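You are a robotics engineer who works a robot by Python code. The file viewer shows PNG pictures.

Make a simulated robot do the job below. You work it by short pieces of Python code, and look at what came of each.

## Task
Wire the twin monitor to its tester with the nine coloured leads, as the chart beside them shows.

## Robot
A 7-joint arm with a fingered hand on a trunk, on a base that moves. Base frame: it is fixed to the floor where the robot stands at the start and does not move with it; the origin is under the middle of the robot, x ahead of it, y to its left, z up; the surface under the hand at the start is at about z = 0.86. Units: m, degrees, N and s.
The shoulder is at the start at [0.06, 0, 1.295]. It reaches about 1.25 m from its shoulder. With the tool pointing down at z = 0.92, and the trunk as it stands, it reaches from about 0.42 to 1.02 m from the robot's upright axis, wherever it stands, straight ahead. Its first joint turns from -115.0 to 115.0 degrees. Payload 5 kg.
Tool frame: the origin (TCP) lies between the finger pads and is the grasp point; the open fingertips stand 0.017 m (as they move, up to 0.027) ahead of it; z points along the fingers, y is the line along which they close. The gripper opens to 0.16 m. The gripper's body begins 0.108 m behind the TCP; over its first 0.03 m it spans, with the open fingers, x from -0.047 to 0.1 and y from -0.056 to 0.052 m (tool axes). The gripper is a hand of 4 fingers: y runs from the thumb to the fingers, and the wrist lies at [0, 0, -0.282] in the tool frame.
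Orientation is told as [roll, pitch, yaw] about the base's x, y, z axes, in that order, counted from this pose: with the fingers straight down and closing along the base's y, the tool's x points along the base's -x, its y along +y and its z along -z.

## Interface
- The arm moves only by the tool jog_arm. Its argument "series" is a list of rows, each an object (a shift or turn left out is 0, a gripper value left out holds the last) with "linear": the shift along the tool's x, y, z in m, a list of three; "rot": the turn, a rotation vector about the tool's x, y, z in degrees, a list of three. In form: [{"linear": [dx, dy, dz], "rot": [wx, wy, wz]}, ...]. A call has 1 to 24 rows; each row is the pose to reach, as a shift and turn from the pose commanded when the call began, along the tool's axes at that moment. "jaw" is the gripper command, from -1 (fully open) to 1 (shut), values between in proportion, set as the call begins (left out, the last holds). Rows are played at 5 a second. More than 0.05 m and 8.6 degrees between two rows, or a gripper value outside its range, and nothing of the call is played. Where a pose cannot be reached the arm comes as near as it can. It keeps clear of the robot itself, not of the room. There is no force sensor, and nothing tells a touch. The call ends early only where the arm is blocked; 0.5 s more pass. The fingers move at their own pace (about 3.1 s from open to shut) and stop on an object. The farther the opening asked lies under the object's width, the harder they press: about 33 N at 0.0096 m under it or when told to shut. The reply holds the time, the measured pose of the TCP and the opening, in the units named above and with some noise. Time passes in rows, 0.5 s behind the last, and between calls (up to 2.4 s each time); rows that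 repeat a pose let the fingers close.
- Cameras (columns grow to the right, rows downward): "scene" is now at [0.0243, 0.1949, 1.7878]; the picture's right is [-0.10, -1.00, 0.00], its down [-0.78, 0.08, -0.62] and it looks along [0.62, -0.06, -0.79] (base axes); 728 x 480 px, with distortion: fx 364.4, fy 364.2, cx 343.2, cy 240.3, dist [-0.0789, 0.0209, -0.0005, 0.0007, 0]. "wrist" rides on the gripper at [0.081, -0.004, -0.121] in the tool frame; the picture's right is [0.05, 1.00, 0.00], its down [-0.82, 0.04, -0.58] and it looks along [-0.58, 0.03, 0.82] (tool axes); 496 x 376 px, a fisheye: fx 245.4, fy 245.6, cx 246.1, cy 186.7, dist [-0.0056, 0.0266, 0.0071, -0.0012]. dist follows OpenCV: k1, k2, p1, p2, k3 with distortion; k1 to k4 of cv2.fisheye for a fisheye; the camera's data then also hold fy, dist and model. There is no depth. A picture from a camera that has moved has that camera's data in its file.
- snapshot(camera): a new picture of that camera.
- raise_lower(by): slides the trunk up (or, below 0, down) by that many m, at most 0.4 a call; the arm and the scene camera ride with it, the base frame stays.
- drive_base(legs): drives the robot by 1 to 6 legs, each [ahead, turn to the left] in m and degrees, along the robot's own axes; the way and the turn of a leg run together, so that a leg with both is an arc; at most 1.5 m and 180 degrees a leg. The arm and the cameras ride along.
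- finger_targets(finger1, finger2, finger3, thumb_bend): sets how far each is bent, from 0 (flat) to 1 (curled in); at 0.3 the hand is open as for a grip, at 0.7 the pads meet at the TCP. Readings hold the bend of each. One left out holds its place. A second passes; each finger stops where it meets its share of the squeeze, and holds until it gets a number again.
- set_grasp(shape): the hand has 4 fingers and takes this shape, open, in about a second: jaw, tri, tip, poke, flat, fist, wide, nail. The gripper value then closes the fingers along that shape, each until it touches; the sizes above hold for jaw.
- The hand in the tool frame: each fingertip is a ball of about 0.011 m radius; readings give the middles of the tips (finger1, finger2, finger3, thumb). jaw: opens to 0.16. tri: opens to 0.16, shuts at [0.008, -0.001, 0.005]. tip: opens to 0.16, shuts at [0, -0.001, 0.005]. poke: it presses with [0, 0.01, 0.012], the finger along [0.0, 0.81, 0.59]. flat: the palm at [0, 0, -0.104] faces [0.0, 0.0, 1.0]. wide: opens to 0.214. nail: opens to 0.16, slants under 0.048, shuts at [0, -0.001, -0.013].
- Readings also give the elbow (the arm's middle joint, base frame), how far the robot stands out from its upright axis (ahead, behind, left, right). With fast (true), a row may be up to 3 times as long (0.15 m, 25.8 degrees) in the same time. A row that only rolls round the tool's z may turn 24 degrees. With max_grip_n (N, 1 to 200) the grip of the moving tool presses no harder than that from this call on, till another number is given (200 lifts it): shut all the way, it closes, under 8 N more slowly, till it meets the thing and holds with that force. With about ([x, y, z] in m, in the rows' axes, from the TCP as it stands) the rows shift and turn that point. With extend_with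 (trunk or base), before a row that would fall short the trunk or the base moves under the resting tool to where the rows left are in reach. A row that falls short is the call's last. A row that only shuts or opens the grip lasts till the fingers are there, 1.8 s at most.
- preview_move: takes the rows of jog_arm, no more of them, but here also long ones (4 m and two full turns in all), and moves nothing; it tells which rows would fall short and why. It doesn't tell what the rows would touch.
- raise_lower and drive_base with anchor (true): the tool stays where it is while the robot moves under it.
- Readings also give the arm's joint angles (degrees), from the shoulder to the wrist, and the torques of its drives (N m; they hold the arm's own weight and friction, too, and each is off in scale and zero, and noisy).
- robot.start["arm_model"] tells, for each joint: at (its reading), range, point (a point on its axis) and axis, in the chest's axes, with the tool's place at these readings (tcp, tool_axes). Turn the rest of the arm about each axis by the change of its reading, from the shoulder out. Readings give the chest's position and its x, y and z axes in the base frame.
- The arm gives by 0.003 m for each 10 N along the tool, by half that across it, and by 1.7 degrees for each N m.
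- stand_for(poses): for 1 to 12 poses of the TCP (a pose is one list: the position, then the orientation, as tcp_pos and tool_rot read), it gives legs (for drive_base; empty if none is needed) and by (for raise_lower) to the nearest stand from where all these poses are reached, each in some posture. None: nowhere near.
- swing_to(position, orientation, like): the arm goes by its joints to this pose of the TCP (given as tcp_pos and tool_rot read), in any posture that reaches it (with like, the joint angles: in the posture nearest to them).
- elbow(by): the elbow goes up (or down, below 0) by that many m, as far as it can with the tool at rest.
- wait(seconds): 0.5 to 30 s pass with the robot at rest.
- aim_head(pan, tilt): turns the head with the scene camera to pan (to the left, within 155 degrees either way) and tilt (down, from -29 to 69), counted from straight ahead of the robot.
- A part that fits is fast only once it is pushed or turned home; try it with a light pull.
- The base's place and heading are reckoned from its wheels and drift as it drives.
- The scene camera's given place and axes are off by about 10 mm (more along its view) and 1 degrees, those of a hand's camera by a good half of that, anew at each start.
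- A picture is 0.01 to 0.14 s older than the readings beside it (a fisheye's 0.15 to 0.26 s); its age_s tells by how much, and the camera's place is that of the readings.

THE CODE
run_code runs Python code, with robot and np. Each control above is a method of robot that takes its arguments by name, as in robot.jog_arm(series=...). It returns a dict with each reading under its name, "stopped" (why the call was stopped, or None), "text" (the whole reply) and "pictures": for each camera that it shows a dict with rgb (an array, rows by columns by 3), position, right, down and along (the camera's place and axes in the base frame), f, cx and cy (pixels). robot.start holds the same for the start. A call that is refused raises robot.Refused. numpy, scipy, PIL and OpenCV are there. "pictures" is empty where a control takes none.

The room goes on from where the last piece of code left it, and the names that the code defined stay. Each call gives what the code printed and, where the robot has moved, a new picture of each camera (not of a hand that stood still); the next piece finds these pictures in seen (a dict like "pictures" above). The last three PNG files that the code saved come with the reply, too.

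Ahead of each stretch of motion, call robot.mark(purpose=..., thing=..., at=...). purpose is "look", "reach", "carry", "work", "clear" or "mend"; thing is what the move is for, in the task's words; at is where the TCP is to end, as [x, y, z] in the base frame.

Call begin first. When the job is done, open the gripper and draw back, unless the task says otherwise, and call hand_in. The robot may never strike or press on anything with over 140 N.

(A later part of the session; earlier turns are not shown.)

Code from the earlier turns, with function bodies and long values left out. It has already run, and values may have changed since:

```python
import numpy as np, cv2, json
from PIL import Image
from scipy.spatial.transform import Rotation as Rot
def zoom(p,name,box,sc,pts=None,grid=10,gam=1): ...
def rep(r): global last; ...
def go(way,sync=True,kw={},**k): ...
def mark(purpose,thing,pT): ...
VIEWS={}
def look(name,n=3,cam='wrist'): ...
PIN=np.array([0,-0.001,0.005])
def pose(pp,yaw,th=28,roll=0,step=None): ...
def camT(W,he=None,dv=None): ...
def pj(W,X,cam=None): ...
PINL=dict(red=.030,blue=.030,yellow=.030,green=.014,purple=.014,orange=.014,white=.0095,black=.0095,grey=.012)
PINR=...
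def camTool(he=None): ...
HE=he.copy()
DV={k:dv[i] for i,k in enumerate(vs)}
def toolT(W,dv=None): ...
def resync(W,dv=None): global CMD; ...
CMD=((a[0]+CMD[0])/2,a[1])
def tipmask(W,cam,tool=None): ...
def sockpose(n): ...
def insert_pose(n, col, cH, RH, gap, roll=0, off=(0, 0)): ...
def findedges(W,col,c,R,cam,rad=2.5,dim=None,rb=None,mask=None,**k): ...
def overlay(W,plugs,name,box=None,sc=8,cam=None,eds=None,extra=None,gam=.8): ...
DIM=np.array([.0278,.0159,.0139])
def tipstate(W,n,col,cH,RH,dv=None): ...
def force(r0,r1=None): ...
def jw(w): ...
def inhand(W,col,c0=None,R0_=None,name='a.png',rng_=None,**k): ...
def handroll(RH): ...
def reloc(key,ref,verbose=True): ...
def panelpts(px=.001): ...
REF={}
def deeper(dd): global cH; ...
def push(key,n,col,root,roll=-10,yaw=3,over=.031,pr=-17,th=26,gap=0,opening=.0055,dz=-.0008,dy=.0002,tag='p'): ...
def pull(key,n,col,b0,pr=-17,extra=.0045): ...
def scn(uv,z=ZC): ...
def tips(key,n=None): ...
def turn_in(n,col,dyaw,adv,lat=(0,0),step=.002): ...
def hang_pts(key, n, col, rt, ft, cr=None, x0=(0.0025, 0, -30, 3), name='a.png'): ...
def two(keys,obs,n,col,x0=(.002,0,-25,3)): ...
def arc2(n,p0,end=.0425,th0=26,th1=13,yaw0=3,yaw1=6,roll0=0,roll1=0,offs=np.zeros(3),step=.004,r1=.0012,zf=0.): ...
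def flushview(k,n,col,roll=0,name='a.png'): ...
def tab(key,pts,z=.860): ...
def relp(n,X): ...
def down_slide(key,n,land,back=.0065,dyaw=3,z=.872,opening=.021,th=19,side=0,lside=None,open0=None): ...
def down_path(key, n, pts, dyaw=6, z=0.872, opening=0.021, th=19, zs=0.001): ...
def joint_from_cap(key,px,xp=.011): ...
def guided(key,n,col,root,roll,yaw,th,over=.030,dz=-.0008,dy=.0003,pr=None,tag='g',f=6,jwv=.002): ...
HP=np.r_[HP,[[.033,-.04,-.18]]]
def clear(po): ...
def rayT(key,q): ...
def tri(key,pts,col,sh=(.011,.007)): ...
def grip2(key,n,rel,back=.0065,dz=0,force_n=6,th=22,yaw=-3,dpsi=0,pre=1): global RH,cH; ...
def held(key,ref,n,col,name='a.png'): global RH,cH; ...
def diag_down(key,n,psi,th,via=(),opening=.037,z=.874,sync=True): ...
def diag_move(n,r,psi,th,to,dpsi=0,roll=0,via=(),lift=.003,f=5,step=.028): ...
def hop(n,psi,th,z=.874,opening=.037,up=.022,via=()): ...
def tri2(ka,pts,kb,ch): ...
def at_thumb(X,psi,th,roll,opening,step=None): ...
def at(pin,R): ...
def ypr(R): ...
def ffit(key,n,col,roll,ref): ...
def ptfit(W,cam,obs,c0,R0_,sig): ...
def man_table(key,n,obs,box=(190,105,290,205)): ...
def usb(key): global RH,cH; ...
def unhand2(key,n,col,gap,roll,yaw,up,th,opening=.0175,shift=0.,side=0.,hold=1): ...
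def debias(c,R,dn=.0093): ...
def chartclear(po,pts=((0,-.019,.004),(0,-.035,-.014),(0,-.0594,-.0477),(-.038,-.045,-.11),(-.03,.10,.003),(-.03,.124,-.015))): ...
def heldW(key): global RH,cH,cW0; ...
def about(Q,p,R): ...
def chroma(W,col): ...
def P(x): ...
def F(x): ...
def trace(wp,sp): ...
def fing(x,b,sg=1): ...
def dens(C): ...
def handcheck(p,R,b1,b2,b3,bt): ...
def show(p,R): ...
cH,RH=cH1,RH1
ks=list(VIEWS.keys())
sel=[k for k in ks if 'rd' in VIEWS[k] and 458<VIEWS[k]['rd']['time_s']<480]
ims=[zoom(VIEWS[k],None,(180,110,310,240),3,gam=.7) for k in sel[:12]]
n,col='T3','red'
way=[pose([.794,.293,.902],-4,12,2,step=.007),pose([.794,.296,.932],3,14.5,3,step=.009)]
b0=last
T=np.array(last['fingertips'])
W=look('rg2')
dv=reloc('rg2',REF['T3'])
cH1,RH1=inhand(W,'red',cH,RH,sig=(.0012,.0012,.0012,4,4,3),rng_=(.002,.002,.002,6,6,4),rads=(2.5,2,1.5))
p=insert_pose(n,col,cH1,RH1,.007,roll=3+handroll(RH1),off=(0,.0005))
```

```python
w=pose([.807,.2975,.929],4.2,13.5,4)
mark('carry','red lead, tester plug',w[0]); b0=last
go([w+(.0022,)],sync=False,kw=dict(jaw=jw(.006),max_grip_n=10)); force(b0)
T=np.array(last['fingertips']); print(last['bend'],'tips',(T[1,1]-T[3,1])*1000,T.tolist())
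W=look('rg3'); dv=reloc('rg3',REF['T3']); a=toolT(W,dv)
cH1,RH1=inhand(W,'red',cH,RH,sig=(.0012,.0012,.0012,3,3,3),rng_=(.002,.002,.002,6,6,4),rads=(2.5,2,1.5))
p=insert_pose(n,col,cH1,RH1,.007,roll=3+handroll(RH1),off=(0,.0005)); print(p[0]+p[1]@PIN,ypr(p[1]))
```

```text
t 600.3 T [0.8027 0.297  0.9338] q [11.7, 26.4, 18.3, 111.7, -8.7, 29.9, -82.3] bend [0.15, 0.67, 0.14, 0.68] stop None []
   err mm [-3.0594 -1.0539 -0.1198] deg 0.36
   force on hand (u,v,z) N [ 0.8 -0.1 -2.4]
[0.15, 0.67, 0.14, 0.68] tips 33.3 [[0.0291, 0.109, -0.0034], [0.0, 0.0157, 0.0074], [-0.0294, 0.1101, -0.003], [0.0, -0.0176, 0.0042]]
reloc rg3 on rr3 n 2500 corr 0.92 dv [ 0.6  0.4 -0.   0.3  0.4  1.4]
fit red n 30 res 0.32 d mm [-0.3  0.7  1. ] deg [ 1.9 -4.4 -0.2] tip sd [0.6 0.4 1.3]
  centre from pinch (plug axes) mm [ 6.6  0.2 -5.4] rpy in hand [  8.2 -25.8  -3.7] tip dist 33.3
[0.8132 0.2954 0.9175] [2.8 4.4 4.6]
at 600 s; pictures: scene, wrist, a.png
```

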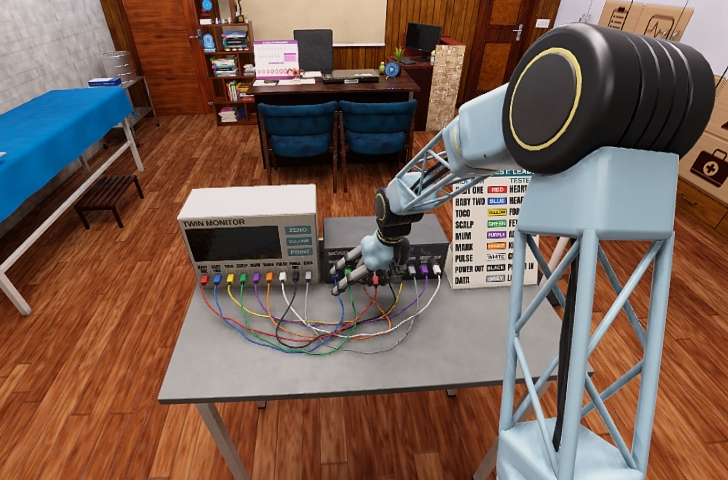

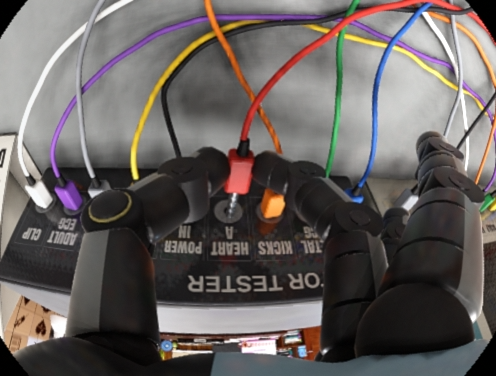

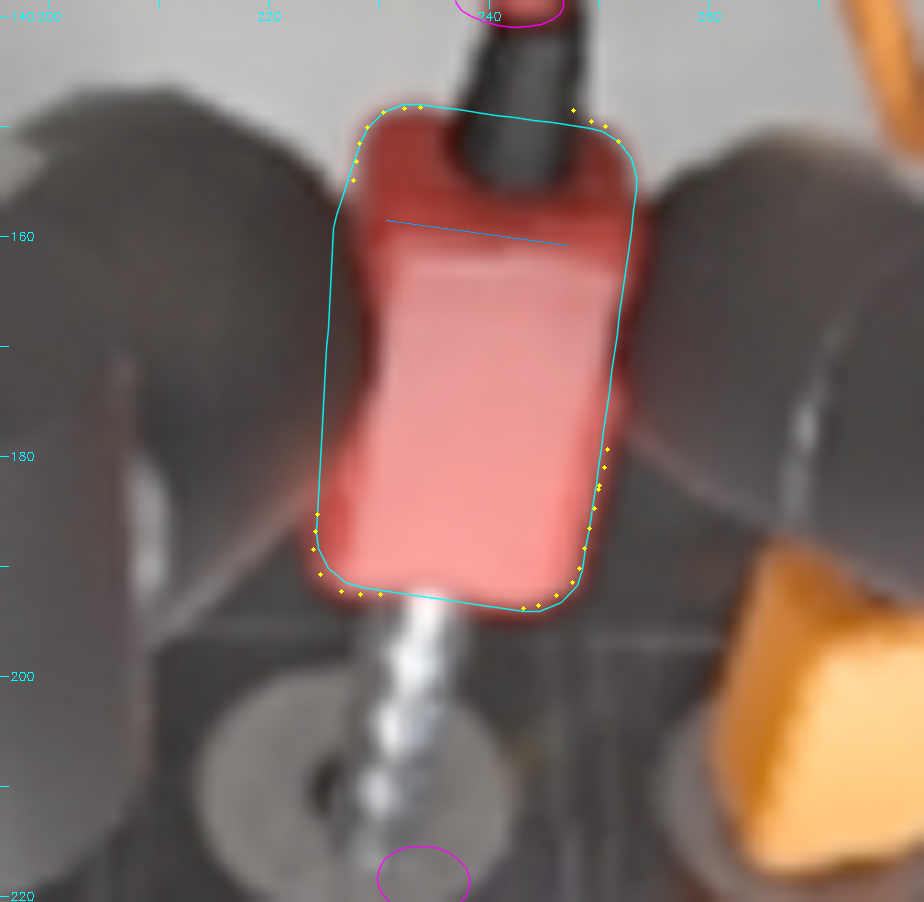

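```python
W=look('rg3',n=10); dv=reloc('rg3',REF['T3'])
Image.fromarray(np.hstack([zoom(W,None,(212,130,264,228),11,gam=.6,grid=4),zoom(VIEWS['rg1'],None,(212,130,264,228),11,gam=.6,grid=4),zoom(VIEWS['rr4'],None,(212,130,264,228),11,gam=.6,grid=4)])).save('a.png')
```

```text
reloc rg3 on rr3 n 2500 corr 0.92 dv [ 0.6  0.4 -0.   0.3  0.4  1.4]
at 600 s; pictures: a.png
```

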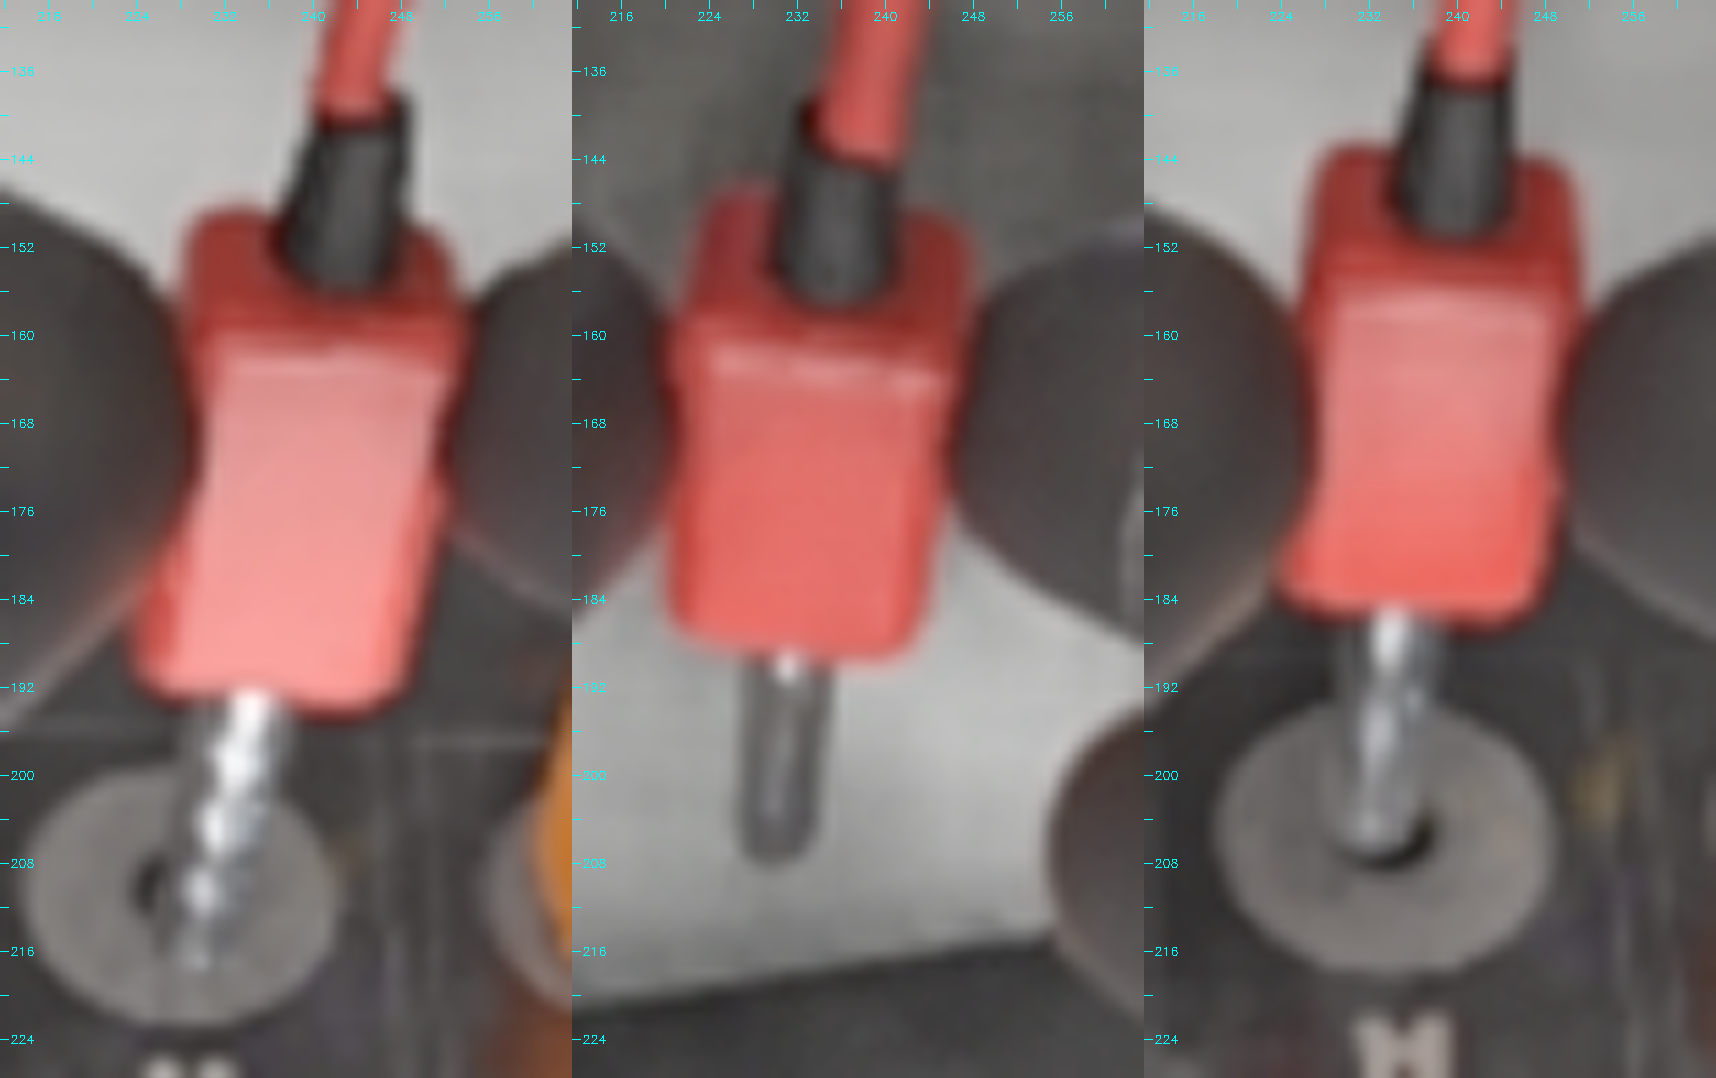

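```python
def fitpin(W,px,c0,R0_,name='a.png',sig=(.0012,.0012,.0012,4,4,4)):
    ex=lambda c,R:(pj(W,c+R[:,0]*(DIM[0]/2+PINL['red']),camTool())[0]-px)/.35
    c,R=inhand(W,'red',c0,R0_,sig=sig,rads=(2.5,2,1.5),extra=ex,name=None)
    overlay(W,[('red',c,R)],name,(205,130,270,232),9,camTool(),[findedges(W,'red',c,R,camTool(),1.5,mask=tipmask(W,None))],gam=.6); return c,R
cH2,RH2=fitpin(VIEWS['rg3'],np.array([229,217.6]),cH1,RH1)
cH2,RH2=fitpin(VIEWS['rg3'],np.array([229,217.6]),cH2,RH2)
tipstate(VIEWS['rg3'],n,col,cH2,RH2,DV['rg3'])
for g in(.005,-.005,-.013):
    p=insert_pose(n,col,cH2,RH2,g,roll=3+handroll(RH2),off=(0,.0005)); print(g,p[0]+p[1]@PIN,ypr(p[1])); clear([p]); handcheck(*p,.15,.67,.15,.68)
print(HP.round(3), PINR['red'])
```

```text
fit red n 28 res 0.12 d mm [-0.5  0.   0.8] deg [-10.6   0.8  -4.7] tip sd [0.4 0.2 0.5]
  centre from pinch (plug axes) mm [ 6.1  1.6 -4.4] rpy in hand [ -0.3 -24.7  -8.8] tip dist 33.3
fit red n 27 res 0.1 d mm [-0.2 -0.1  0.2] deg [-1.5  0.1 -0.1] tip sd [0.4 0.3 0.4]
  centre from pinch (plug axes) mm [ 5.9  1.6 -4.1] rpy in hand [ -1.7 -24.6  -9. ] tip dist 33.3
tip - socket (in,left,up) mm [-15.9  -0.4  17.9] roll,pitch,yaw [-0.5 -7.6 -4.1] body gap 45.9
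0.005 [0.8159 0.2949 0.9163] [7.7 6.1 6.7]
panel clearance mm [28] 
lowest [0.903]
   f1 [0.771 0.398 0.935] {}
   f2 [0.814 0.312 0.917] {}
   f3 [0.83  0.405 0.942] {}
   th [0.818 0.279 0.915] {'black': 4}
-0.005 [0.8259 0.2948 0.9163] [7.7 6.1 6.7]
panel clearance mm [18] 
lowest [0.903]
   f1 [0.781 0.398 0.935] {}
   f2 [0.824 0.312 0.917] {}
   f3 [0.84  0.405 0.942] {}
   th [0.828 0.279 0.915] {'T4': 3, 'black': 2}
-0.013 [0.8339 0.2947 0.9163] [7.7 6.1 6.7]
panel clearance mm [10] 
lowest [0.903]
   f1 [0.789 0.397 0.935] {}
   f2 [0.832 0.312 0.917] {'T2': 4, 'orange': 7}
   f3 [0.848 0.405 0.942] {}
   th [0.836 0.279 0.915] {'T4': -4, 'black': 2}
[[ 0.03   0.124 -0.015]
 [-0.03   0.124 -0.015]
 [ 0.03   0.097  0.005]
 [-0.03   0.097  0.005]
 [-0.03   0.095 -0.045]
 [-0.03   0.06  -0.08 ]
 [ 0.    -0.066 -0.05 ]
 [-0.038  0.045 -0.11 ]
 [-0.038 -0.045 -0.11 ]
 [ 0.     0.02   0.006]
 [ 0.    -0.022  0.005]
 [ 0.09  -0.015 -0.12 ]
 [ 0.09   0.01  -0.12 ]
 [ 0.    -0.048 -0.2  ]
 [ 0.     0.048 -0.2  ]
 [ 0.033 -0.04  -0.18 ]] 0.0032
at 600 s; pictures: a.png
```

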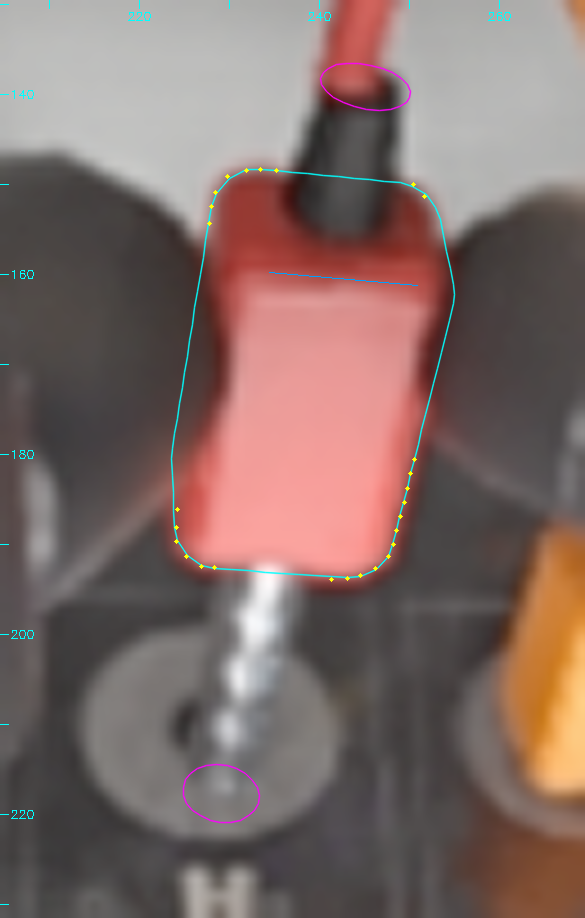

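```python
ray=cH2-camTool()[0]; ray/=np.linalg.norm(ray); cH,RH=cH2+ray*.0015,RH2
resync(VIEWS['rg3'],DV['rg3'])
rl=-.5+handroll(RH)
for g in(.004,-.005,-.012):
    p=insert_pose(n,col,cH,RH,g,roll=rl,off=(0,.0003)); print(g,p[0]+p[1]@PIN,ypr(p[1])); handcheck(*p,.15,.67,.15,.68)
p=insert_pose(n,col,cH,RH,.004,roll=rl,off=(0,.0003))
mark('carry','red lead, tester plug',p[0]); b0=last
go([p+(.004,)],sync=False,astep=2.5); force(b0)
W=look('rg4',n=10); dv=reloc('rg4',REF['T3']); a=toolT(W,dv); print('tool-CMD',((a[0]-CMD[0])*1000).round(1))
c1,R1=inhand(W,col,cH,RH,sig=(.0012,.0012,.0012,3,3,2),name=None,rads=(2.5,2,1.5)); tipstate(W,n,col,c1,R1,dv); tipstate(W,n,col,cH,RH,dv)
box=(205,130,270,236)
Image.fromarray(np.hstack([overlay(W,[(col,cH,RH)],None,box,9,camTool(),[],extra=(camT(W,HE,dv),[n]),gam=.6),zoom(W,None,(208,196,250,238),23,gam=.7,grid=2)[:954]])).save('a.png')
print('hole px',pj(W,sockpose(n)[0],camT(W,HE,dv))[0].round(1))
```

```text
0.004 [0.816  0.295  0.9174] [7.6 5.6 3.2]
   f1 [0.771 0.399 0.93 ] {}
   f2 [0.814 0.313 0.917] {}
   f3 [0.83  0.406 0.936] {}
   th [0.818 0.279 0.917] {'black': 6}
-0.005 [0.825  0.2949 0.9174] [7.6 5.6 3.2]
   f1 [0.78  0.399 0.93 ] {}
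   f2 [0.823 0.312 0.917] {}
   f3 [0.839 0.406 0.936] {'T0': 6}
   th [0.827 0.279 0.917] {'T4': 5, 'black': 5}
-0.012 [0.832  0.2948 0.9174] [7.6 5.6 3.2]
   f1 [0.787 0.399 0.93 ] {}
   f2 [0.83  0.312 0.917] {'T2': 5, 'orange': 6}
   f3 [0.846 0.406 0.936] {'T0': 5}
   th [0.834 0.279 0.917] {'T4': -1, 'black': 4}
t 601.9 T [0.8154 0.296  0.9243] q [12.1, 31.4, 19.4, 103.8, -9.1, 41.2, -86.4] bend [0.26, 0.67, 0.27, 0.68] stop None []
   err mm [0.0006 0.3321 1.8962] deg 0.46
   force on hand (u,v,z) N [ 2.1 -0.7 -2.4]
reloc rg4 on rr3 n 2500 corr 0.94 dv [-0.8  0.3 -0.4  0.5  1.7  1. ]
tool-CMD [-0.1  0.  -0.2]
fit red n 27 res 0.12 d mm [ 0.  0. -0.] deg [ 0.9 -2.1  0.7] tip sd [0.5 0.6 1. ]
  centre from pinch (plug axes) mm [ 6.6  1.7 -5.6] rpy in hand [ -1.2 -26.7  -8.2] tip dist 33.3
tip - socket (in,left,up) mm [-4.2  0.7  1.5] roll,pitch,yaw [-0.9 -1.8  0.8] body gap 34.2
tip - socket (in,left,up) mm [-4.2  0.1 -0.1] roll,pitch,yaw [-1.8  0.2  0. ] body gap 34.2
hole px [228.3 220.9]
at 602 s; pictures: scene, wrist, a.png
```

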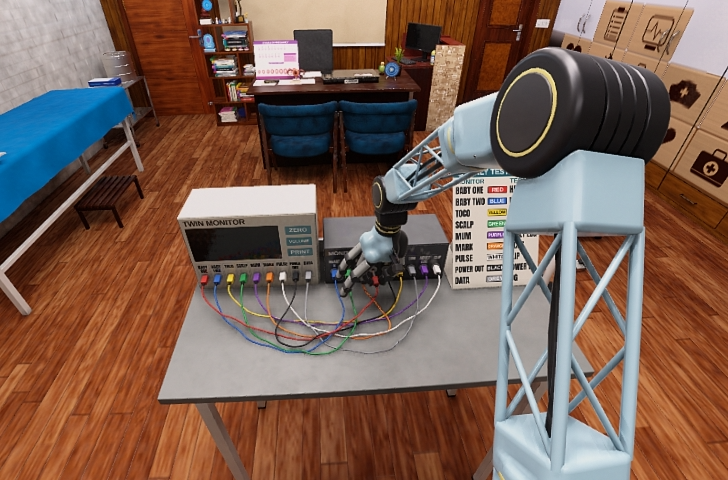

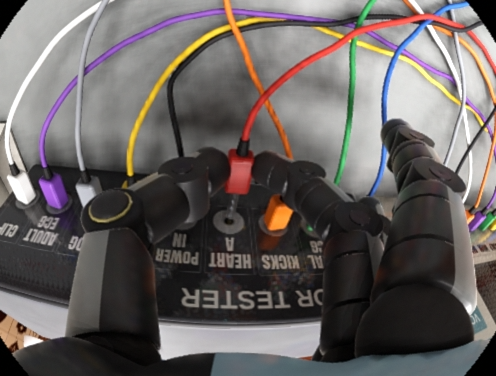

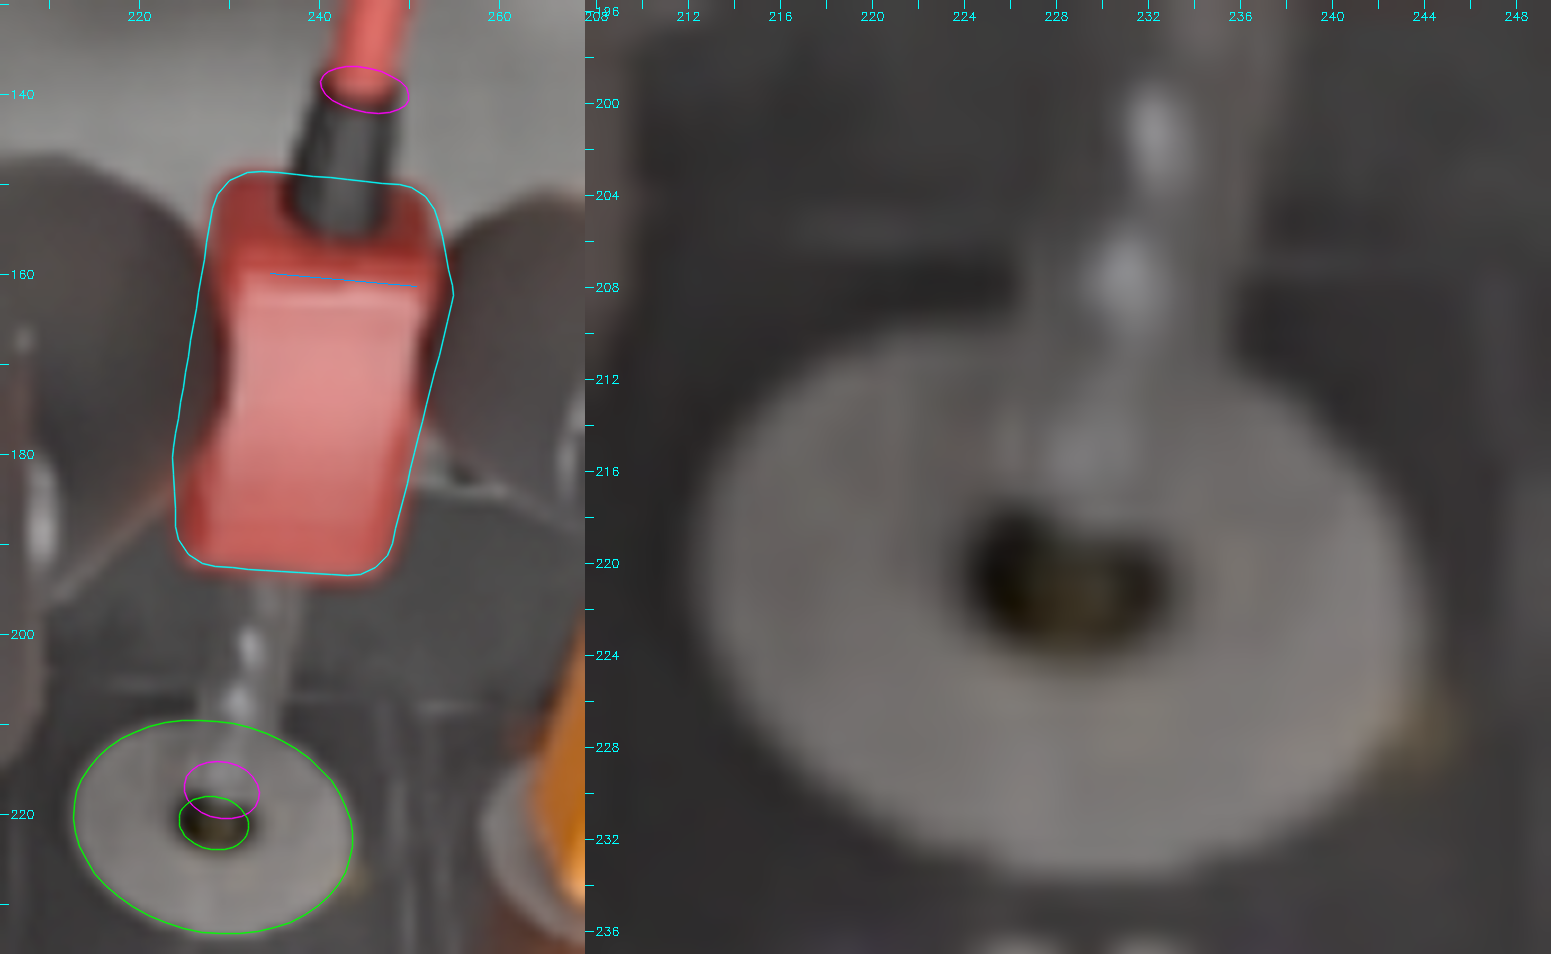

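```python
cH,RH=fitpin(VIEWS['rg4'],np.array([229.7,217.9]),cH,RH,sig=(.0008,.0008,.0008,3,3,3),name=None); d,e=tipstate(VIEWS['rg4'],n,col,cH,RH,DV['rg4'])
print(last['fingertips']); tips('rg4',n)
for adv in(0,.008,.012,.016): print(adv); handcheck(CMD[0]+[adv,0,0],CMD[1],.26,.67,.27,.68)
```

```text
fit red n 27 res 0.14 d mm [-0.2 -0.   0.2] deg [ 0.7 -0.8  0.6] tip sd [0.4 0.3 0.4]
  centre from pinch (plug axes) mm [ 6.6  1.7 -5.1] rpy in hand [ -1.3 -25.4  -8.3] tip dist 33.3
tip - socket (in,left,up) mm [-4.3  0.6  0.8] roll,pitch,yaw [-1.1 -0.6  0.6] body gap 34.3
[[0.0298, 0.0958, 0.0043], [0.0, 0.0157, 0.0074], [-0.0303, 0.0946, 0.0037], [0.0, -0.0176, 0.0042]]
tips T [[0.7735, 0.387, 0.9213], [0.8138, 0.3118, 0.9159], [0.8329, 0.3934, 0.9275], [0.818, 0.2786, 0.9169]] hand ypr [  4.5 -35.3   5. ]
ball surface to panel mm [87.1 46.1 27.7 41.6]
0
   f1 [0.773 0.387 0.922] {}
   f2 [0.814 0.313 0.917] {}
   f3 [0.833 0.394 0.927] {'T0': 2, 'blue': 6}
   th [0.818 0.279 0.917] {'black': 6}
0.008
   f1 [0.781 0.387 0.922] {}
   f2 [0.822 0.313 0.917] {}
   f3 [0.841 0.394 0.927] {'T0': -3, 'T1': 8, 'blue': 7}
   th [0.826 0.279 0.917] {'T4': 6, 'black': 5}
0.012
   f1 [0.785 0.387 0.922] {}
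   f2 [0.826 0.313 0.917] {'orange': 7}
   f3 [0.845 0.394 0.927] {'T0': -3, 'T1': 8}
   th [0.83  0.279 0.917] {'T4': 2, 'black': 5}
0.016
   f1 [0.789 0.387 0.922] {}
   f2 [0.83  0.313 0.917] {'T2': 5, 'orange': 6}
   f3 [0.849 0.394 0.927] {'T0': -3, 'T1': 8}
   th [0.834 0.279 0.917] {'T4': -1, 'black': 4}
at 602 s; pictures: none, as the robot has not moved
```

```python
resync(VIEWS['rg4'],DV['rg4'])
s,Rs_=sockpose(n); rl=Rot.from_matrix(Rs_.T@CMD[1]@RH).as_euler('xyz',degrees=True)[0]+2.2
p=insert_pose(n,col,cH,RH,.0015,roll=rl,off=(0,.0004)); print(((p[0]-CMD[0])*1000).round(1),ypr(p[1]))
for adv in(0,.006,.010): handcheck(p[0]+[adv,0,0],p[1],.26,.67,.27,.68)
mark('carry','red lead, tester plug',p[0]); b0=last
go([p+(.0015,)],sync=False,astep=1.2); force(b0)
def seepin(k):
    W=look(k,n=10); dv=reloc(k,REF['T3']); a=toolT(W,dv); print('tool-CMD',((a[0]-CMD[0])*1000).round(1),last['bend'],np.array(last['fingertips'])[[1,3]].tolist())
    c1,R1=inhand(W,col,cH,RH,sig=(.0012,.0012,.0012,3,3,2),name=None,rads=(2.5,2,1.5)); tipstate(W,n,col,c1,R1,dv); r=tipstate(W,n,col,cH,RH,dv)
    box=(205,130,270,236); u,v=pj(W,sockpose(n)[0],camT(W,HE,dv))[0]; print('hole px',round(u,1),round(v,1)); u=int(u);v=int(v)
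    Image.fromarray(np.hstack([overlay(W,[(col,cH,RH)],None,box,9,camTool(),[],extra=(camT(W,HE,dv),[n]),gam=.6),zoom(W,None,(u-20,v-24,u+22,v+18),23,gam=.7,grid=2)[:954]])).save('a.png'); return r
d,e=seepin('rg5')
```

```text
[ 2.9 -0.5  0.1] [7.  5.1 6. ]
   f1 [0.777 0.387 0.926] {}
   f2 [0.817 0.312 0.918] {}
   f3 [0.837 0.393 0.931] {'T0': 3}
   th [0.821 0.279 0.917] {'black': 5}
   f1 [0.783 0.387 0.926] {}
   f2 [0.823 0.312 0.918] {}
   f3 [0.843 0.393 0.931] {'T0': 1}
   th [0.827 0.279 0.917] {'T4': 5, 'black': 4}
   f1 [0.787 0.387 0.926] {}
   f2 [0.827 0.312 0.918] {'orange': 8}
   f3 [0.847 0.393 0.931] {'T0': 1}
   th [0.831 0.279 0.917] {'T4': 1, 'black': 3}
t 603.2 T [0.8179 0.2954 0.925 ] q [13.6, 31.9, 20.4, 103.2, -7.4, 41.6, -87.6] bend [0.26, 0.67, 0.27, 0.68] stop None []
   err mm [-0.3023  0.1886  2.6924] deg 0.57
   force on hand (u,v,z) N [ 0.2  0.1 -2. ]
reloc rg5 on rr3 n 2500 corr 0.94 dv [-1.4 -0.2 -0.8 -1.1  3.4  1.3]
tool-CMD [ 0.  -0.2  0. ] [0.26, 0.67, 0.27, 0.68] [[0.0, 0.0157, 0.0074], [0.0, -0.0176, 0.0042]]
fit red n 29 res 0.07 d mm [ 0.1  0.1 -0.1] deg [ 0.4 -1.3  0.9] tip sd [0.5 0.6 1. ]
  centre from pinch (plug axes) mm [ 6.5  1.7 -5.4] rpy in hand [ -1.4 -26.7  -7.3] tip dist 33.3
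tip - socket (in,left,up) mm [-1.4  0.4  1.4] roll,pitch,yaw [ 1.  -1.4  0.8] body gap 31.4
tip - socket (in,left,up) mm [-1.5 -0.4  0.5] roll,pitch,yaw [ 0.6 -0.1 -0.1] body gap 31.5
hole px 230.0 218.8
at 604 s; pictures: scene, wrist, a.png
```

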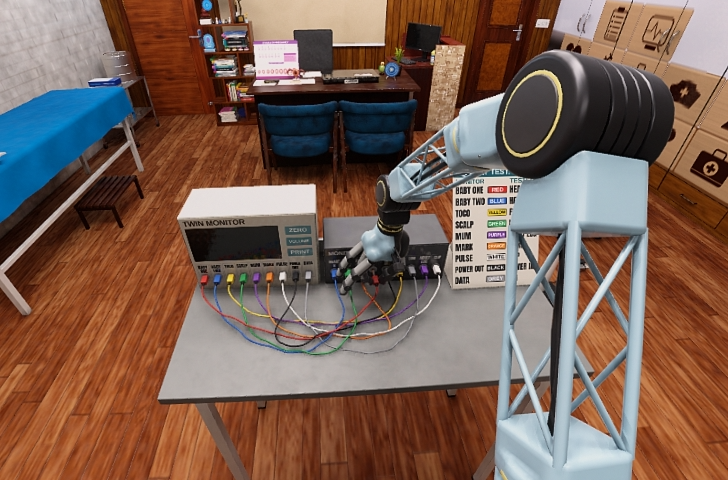

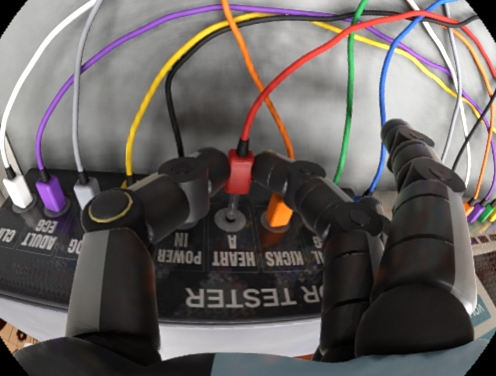

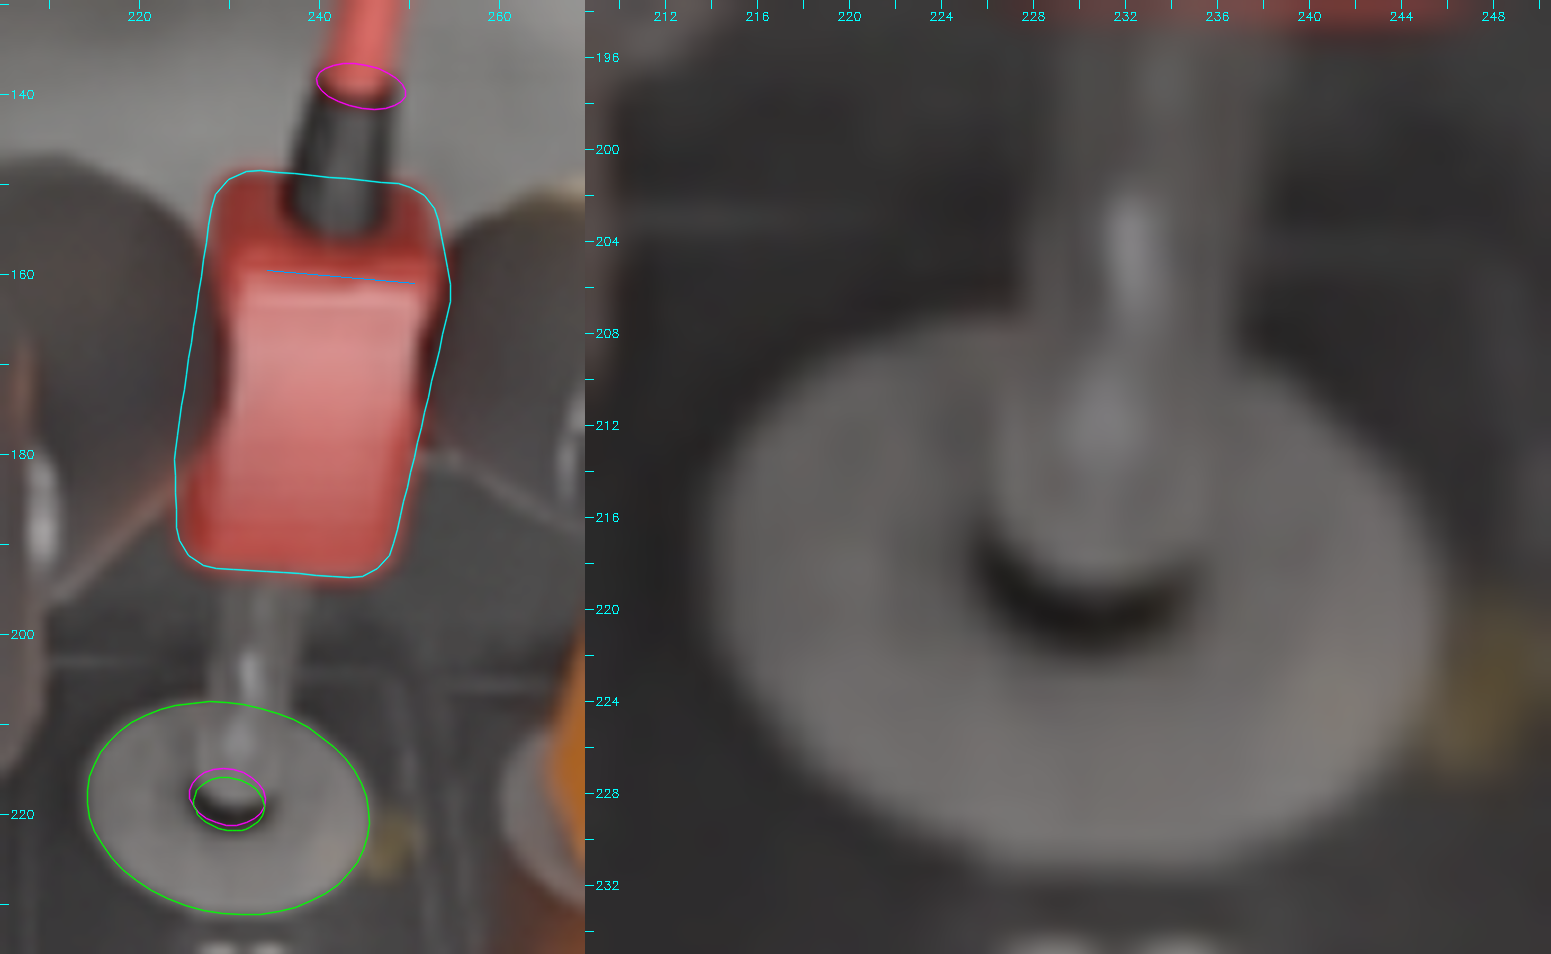

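```python
b0=last; l=Rs_@np.array([.0045,0,-.0001]); w=(CMD[0]+l,CMD[1],.0012)
mark('carry','red lead, tester plug',w[0]); go([w],sync=False,ease=False); force(b0)
d,e=seepin('rg6')
```

```text
t 605.2 T [0.8216 0.2945 0.9238] q [13.6, 32.4, 20.4, 102.5, -7.5, 41.9, -87.7] bend [0.26, 0.67, 0.27, 0.68] stop None []
   err mm [-1.1514 -0.6873  1.5924] deg 0.57
   force on hand (u,v,z) N [-0.5  1.  -0.2]
reloc rg6 on rr3 n 2500 corr 0.92 dv [-0.2 -0.9 -1.8 -0.6  3.5 -0.3]
tool-CMD [-0.4 -0.6 -0.2] [0.26, 0.67, 0.27, 0.68] [[0.0, 0.0157, 0.0074], [0.0, -0.0176, 0.0042]]
fit red n 29 res 0.05 d mm [ 0.1  0.2 -0.2] deg [ 0.7 -1.7  1.3] tip sd [0.5 0.6 1. ]
  centre from pinch (plug axes) mm [ 6.6  1.7 -5.5] rpy in hand [ -1.3 -27.1  -6.8] tip dist 33.3
tip - socket (in,left,up) mm [2.6 0.4 1.3] roll,pitch,yaw [ 1.3 -1.8  1.2] body gap 27.4
tip - socket (in,left,up) mm [ 2.6 -0.8  0.2] roll,pitch,yaw [ 0.6 -0.1 -0.1] body gap 27.4
hole px 231.2 215.6
at 605 s; pictures: scene, wrist, a.png
```

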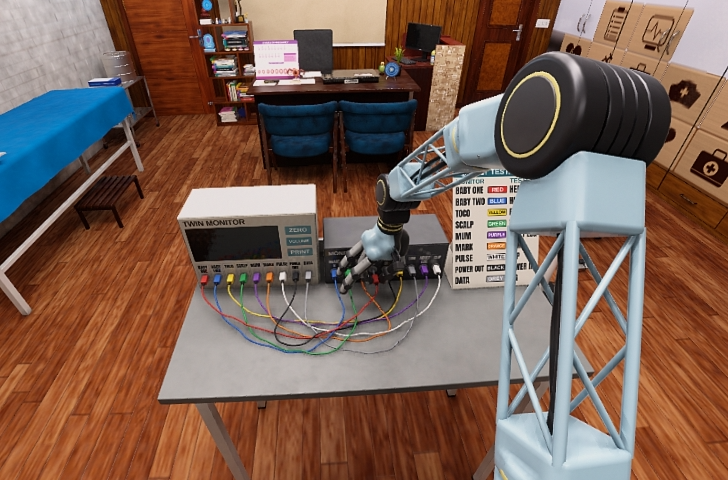

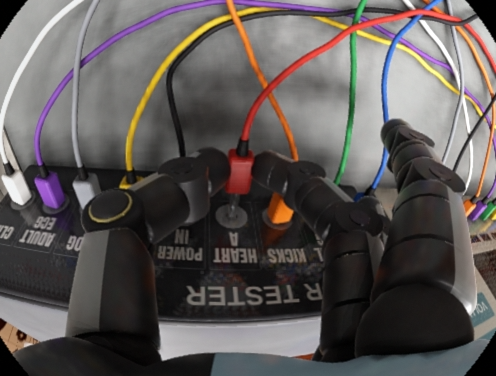

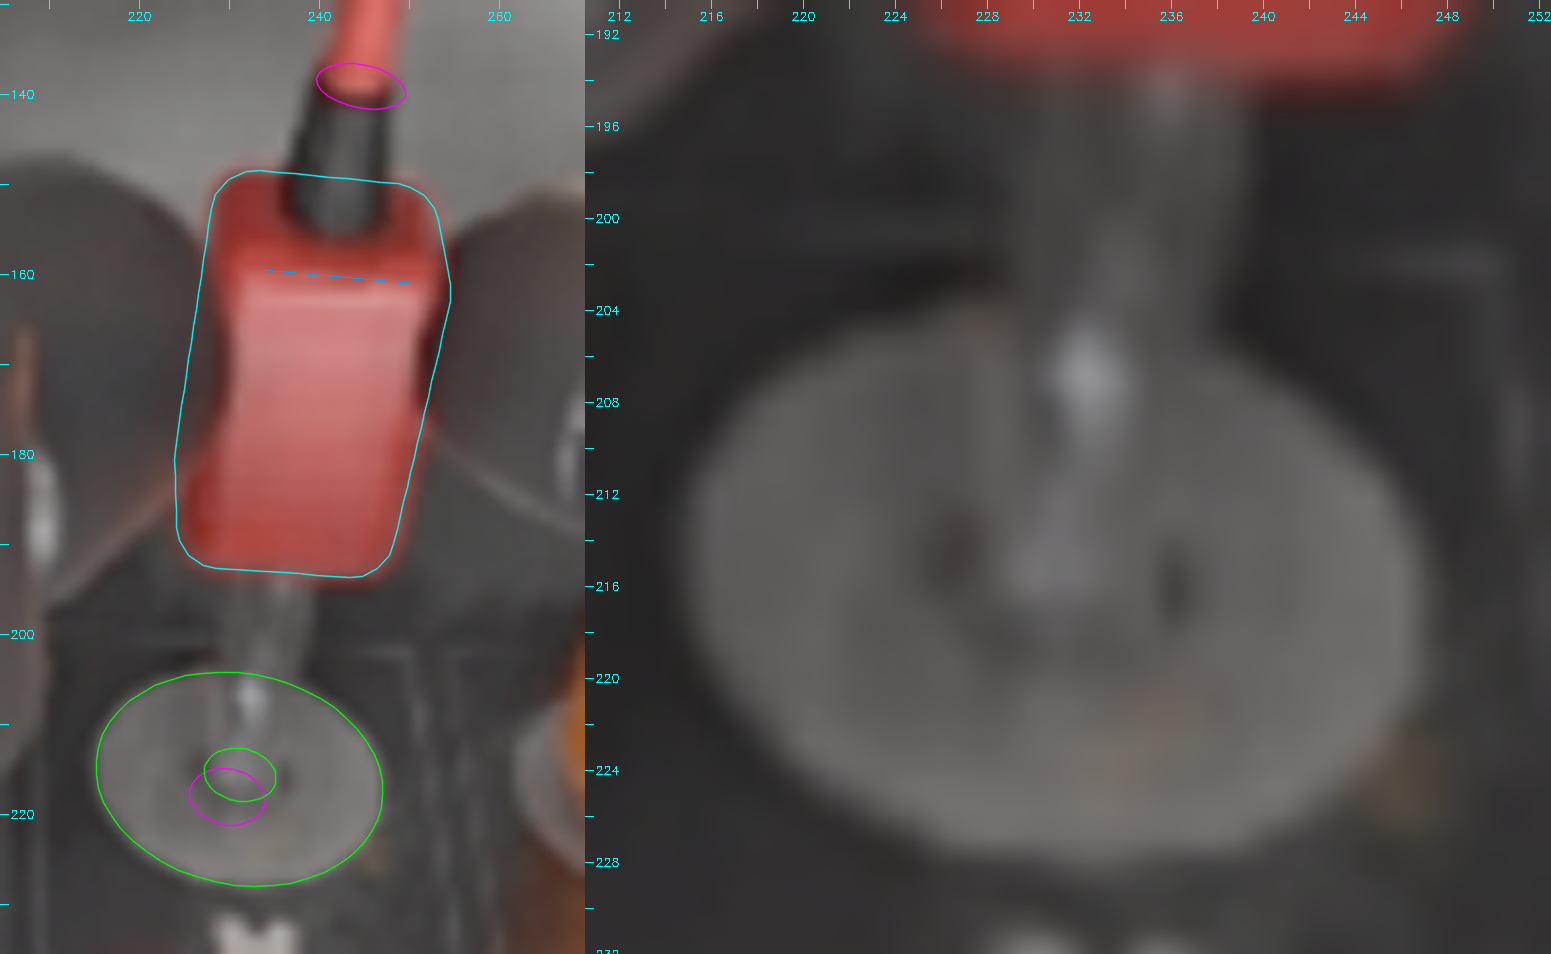

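```python
b0=last; l=Rs_@np.array([.0092,.0006,0.]); w=(CMD[0]+l,CMD[1],.002)
mark('carry','red lead, tester plug',w[0]); go([w],sync=False,ease=False); force(b0)
d,e=seepin('rg7')
```

```text
t 606.6 T [0.8305 0.2952 0.9239] q [13.2, 33.2, 20.3, 101.0, -7.6, 42.6, -87.5] bend [0.26, 0.67, 0.27, 0.68] stop None []
   err mm [-1.3972 -0.4737  1.6924] deg 0.5
   force on hand (u,v,z) N [-2.  -1.5  1.5]
reloc rg7 on rr3 n 2500 corr 0.92 dv [-2.2  0.2 -1.  -1.3  2.4  2. ]
tool-CMD [-2.  -0.8  0. ] [0.26, 0.67, 0.27, 0.68] [[0.0, 0.0157, 0.0074], [0.0, -0.0176, 0.0042]]
fit red n 27 res 0.12 d mm [-0.2  0.1 -0.2] deg [-1.7  0.2  0.7] tip sd [0.5 0.6 1. ]
  centre from pinch (plug axes) mm [ 6.4  1.9 -5.3] rpy in hand [ -3.3 -25.2  -7.6] tip dist 33.3
tip - socket (in,left,up) mm [10.   0.3  0.1] roll,pitch,yaw [-1.1  0.1  0.6] body gap 20.0
tip - socket (in,left,up) mm [10.3 -0.4  0.4] roll,pitch,yaw [ 0.6 -0.1 -0.1] body gap 19.7
hole px 231.9 208.2
at 607 s; pictures: scene, wrist, a.png
```

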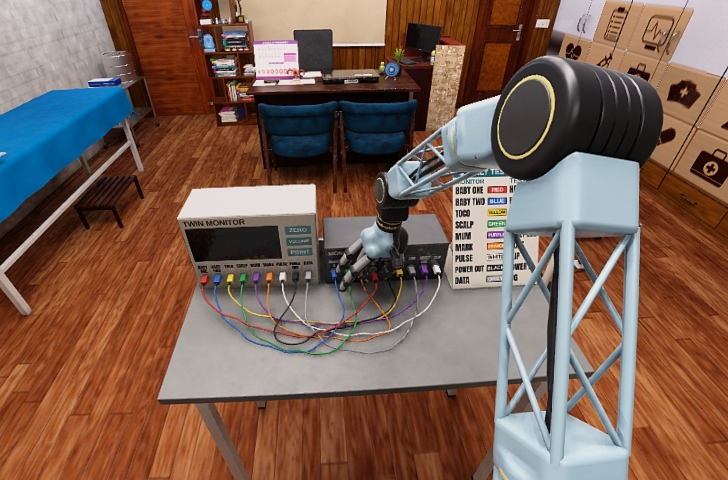

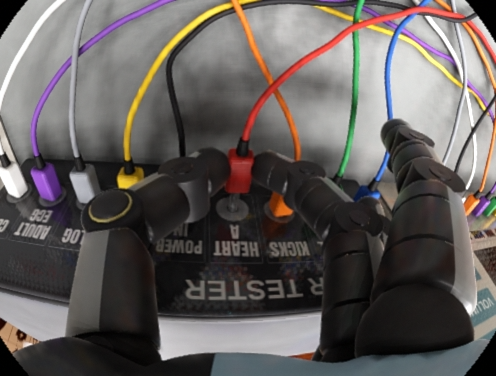

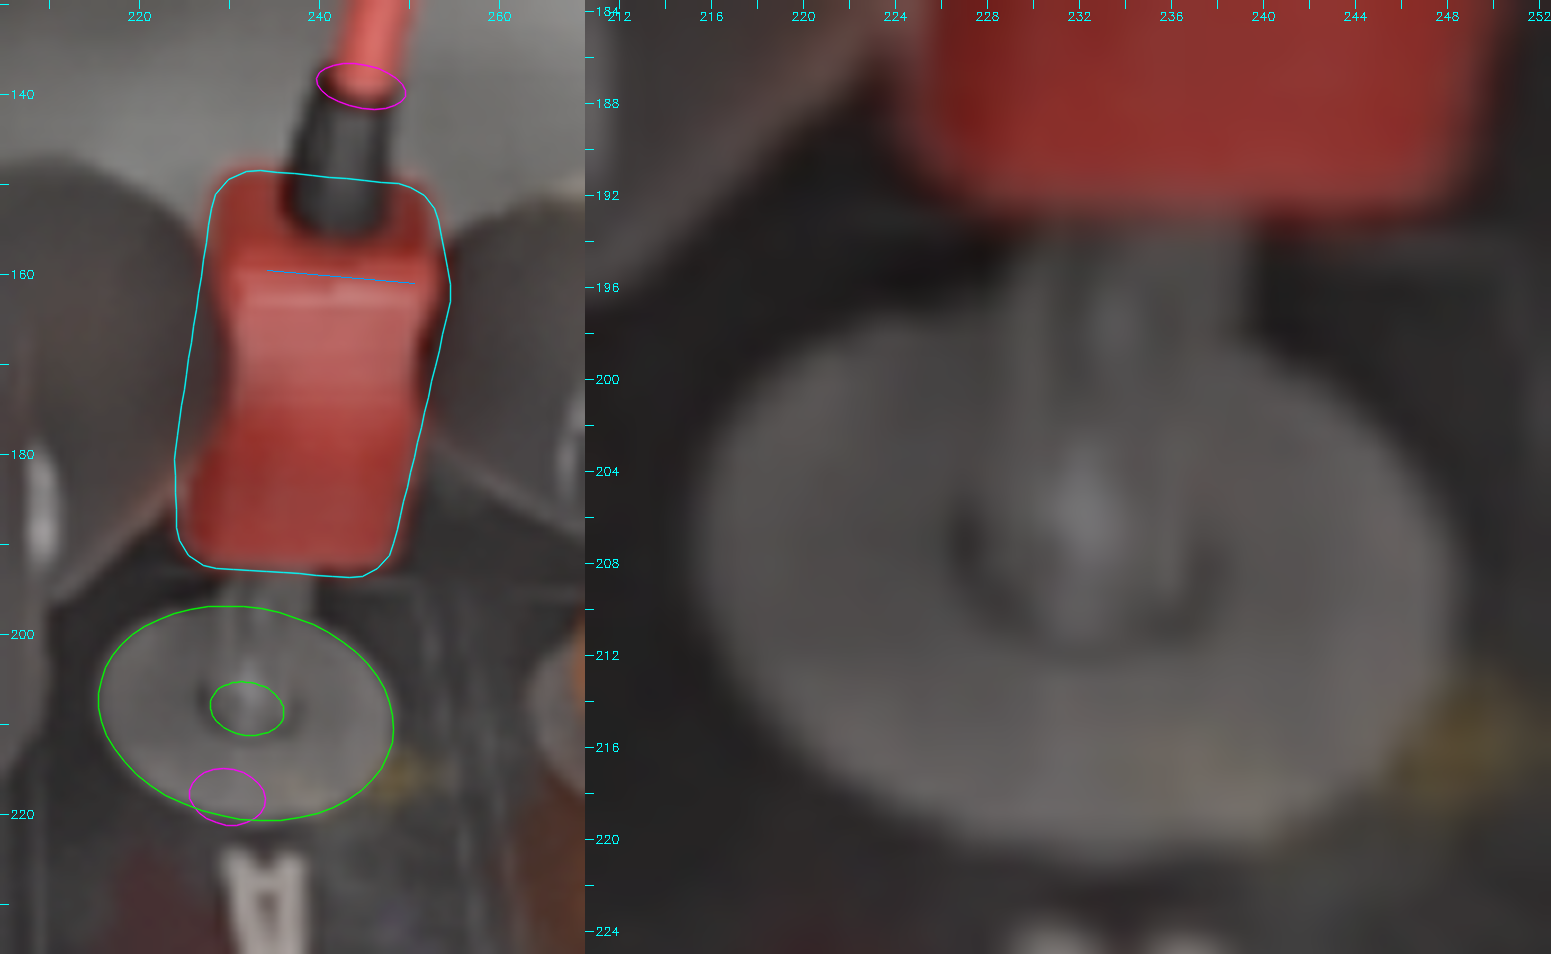

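```python
l=Rs_@np.array([.0028,.0003,0.]); w=(CMD[0]+l,CMD[1],.0014)
mark('carry','red lead, tester plug',w[0]); go([w],sync=False,ease=False); force(b0)
d,e=seepin('rg8'); tips('rg8',n)
```

```text
t 607.4 T [0.8324 0.2945 0.9236] q [13.2, 33.4, 20.3, 100.7, -7.7, 42.8, -87.5] bend [0.27, 0.67, 0.27, 0.68] stop None []
   err mm [-2.2905 -1.4988  1.3924] deg 0.5
   force on hand (u,v,z) N [-5.6 -1.1  2.7]
reloc rg8 on rr3 n 2500 corr 0.93 dv [-0.9  1.  -0.5 -2.   2.5  1.2]
tool-CMD [-2.9 -1.1  0.1] [0.27, 0.67, 0.27, 0.68] [[0.0, 0.0157, 0.0074], [0.0, -0.0176, 0.0042]]
fit red n 28 res 0.11 d mm [-0.5  0.1 -0.3] deg [-0.7  0.5  0.5] tip sd [0.5 0.6 0.9]
  centre from pinch (plug axes) mm [ 6.2  1.8 -5.4] rpy in hand [ -2.2 -24.9  -7.8] tip dist 33.3
tip - socket (in,left,up) mm [11.6  0.1 -0.4] roll,pitch,yaw [-0.1  0.5  0.4] body gap 18.4
tip - socket (in,left,up) mm [12.1 -0.4  0.3] roll,pitch,yaw [ 0.6  0.  -0.1] body gap 17.9
hole px 232.3 206.5
tips T [[0.7911, 0.3866, 0.9246], [0.8304, 0.3112, 0.9164], [0.8506, 0.3921, 0.9303], [0.8342, 0.2779, 0.9164]] hand ypr [  6.7 -34.8   3.1]
ball surface to panel mm [69.6 29.5 10.  25.4]
at 607 s; pictures: scene, wrist, a.png
```

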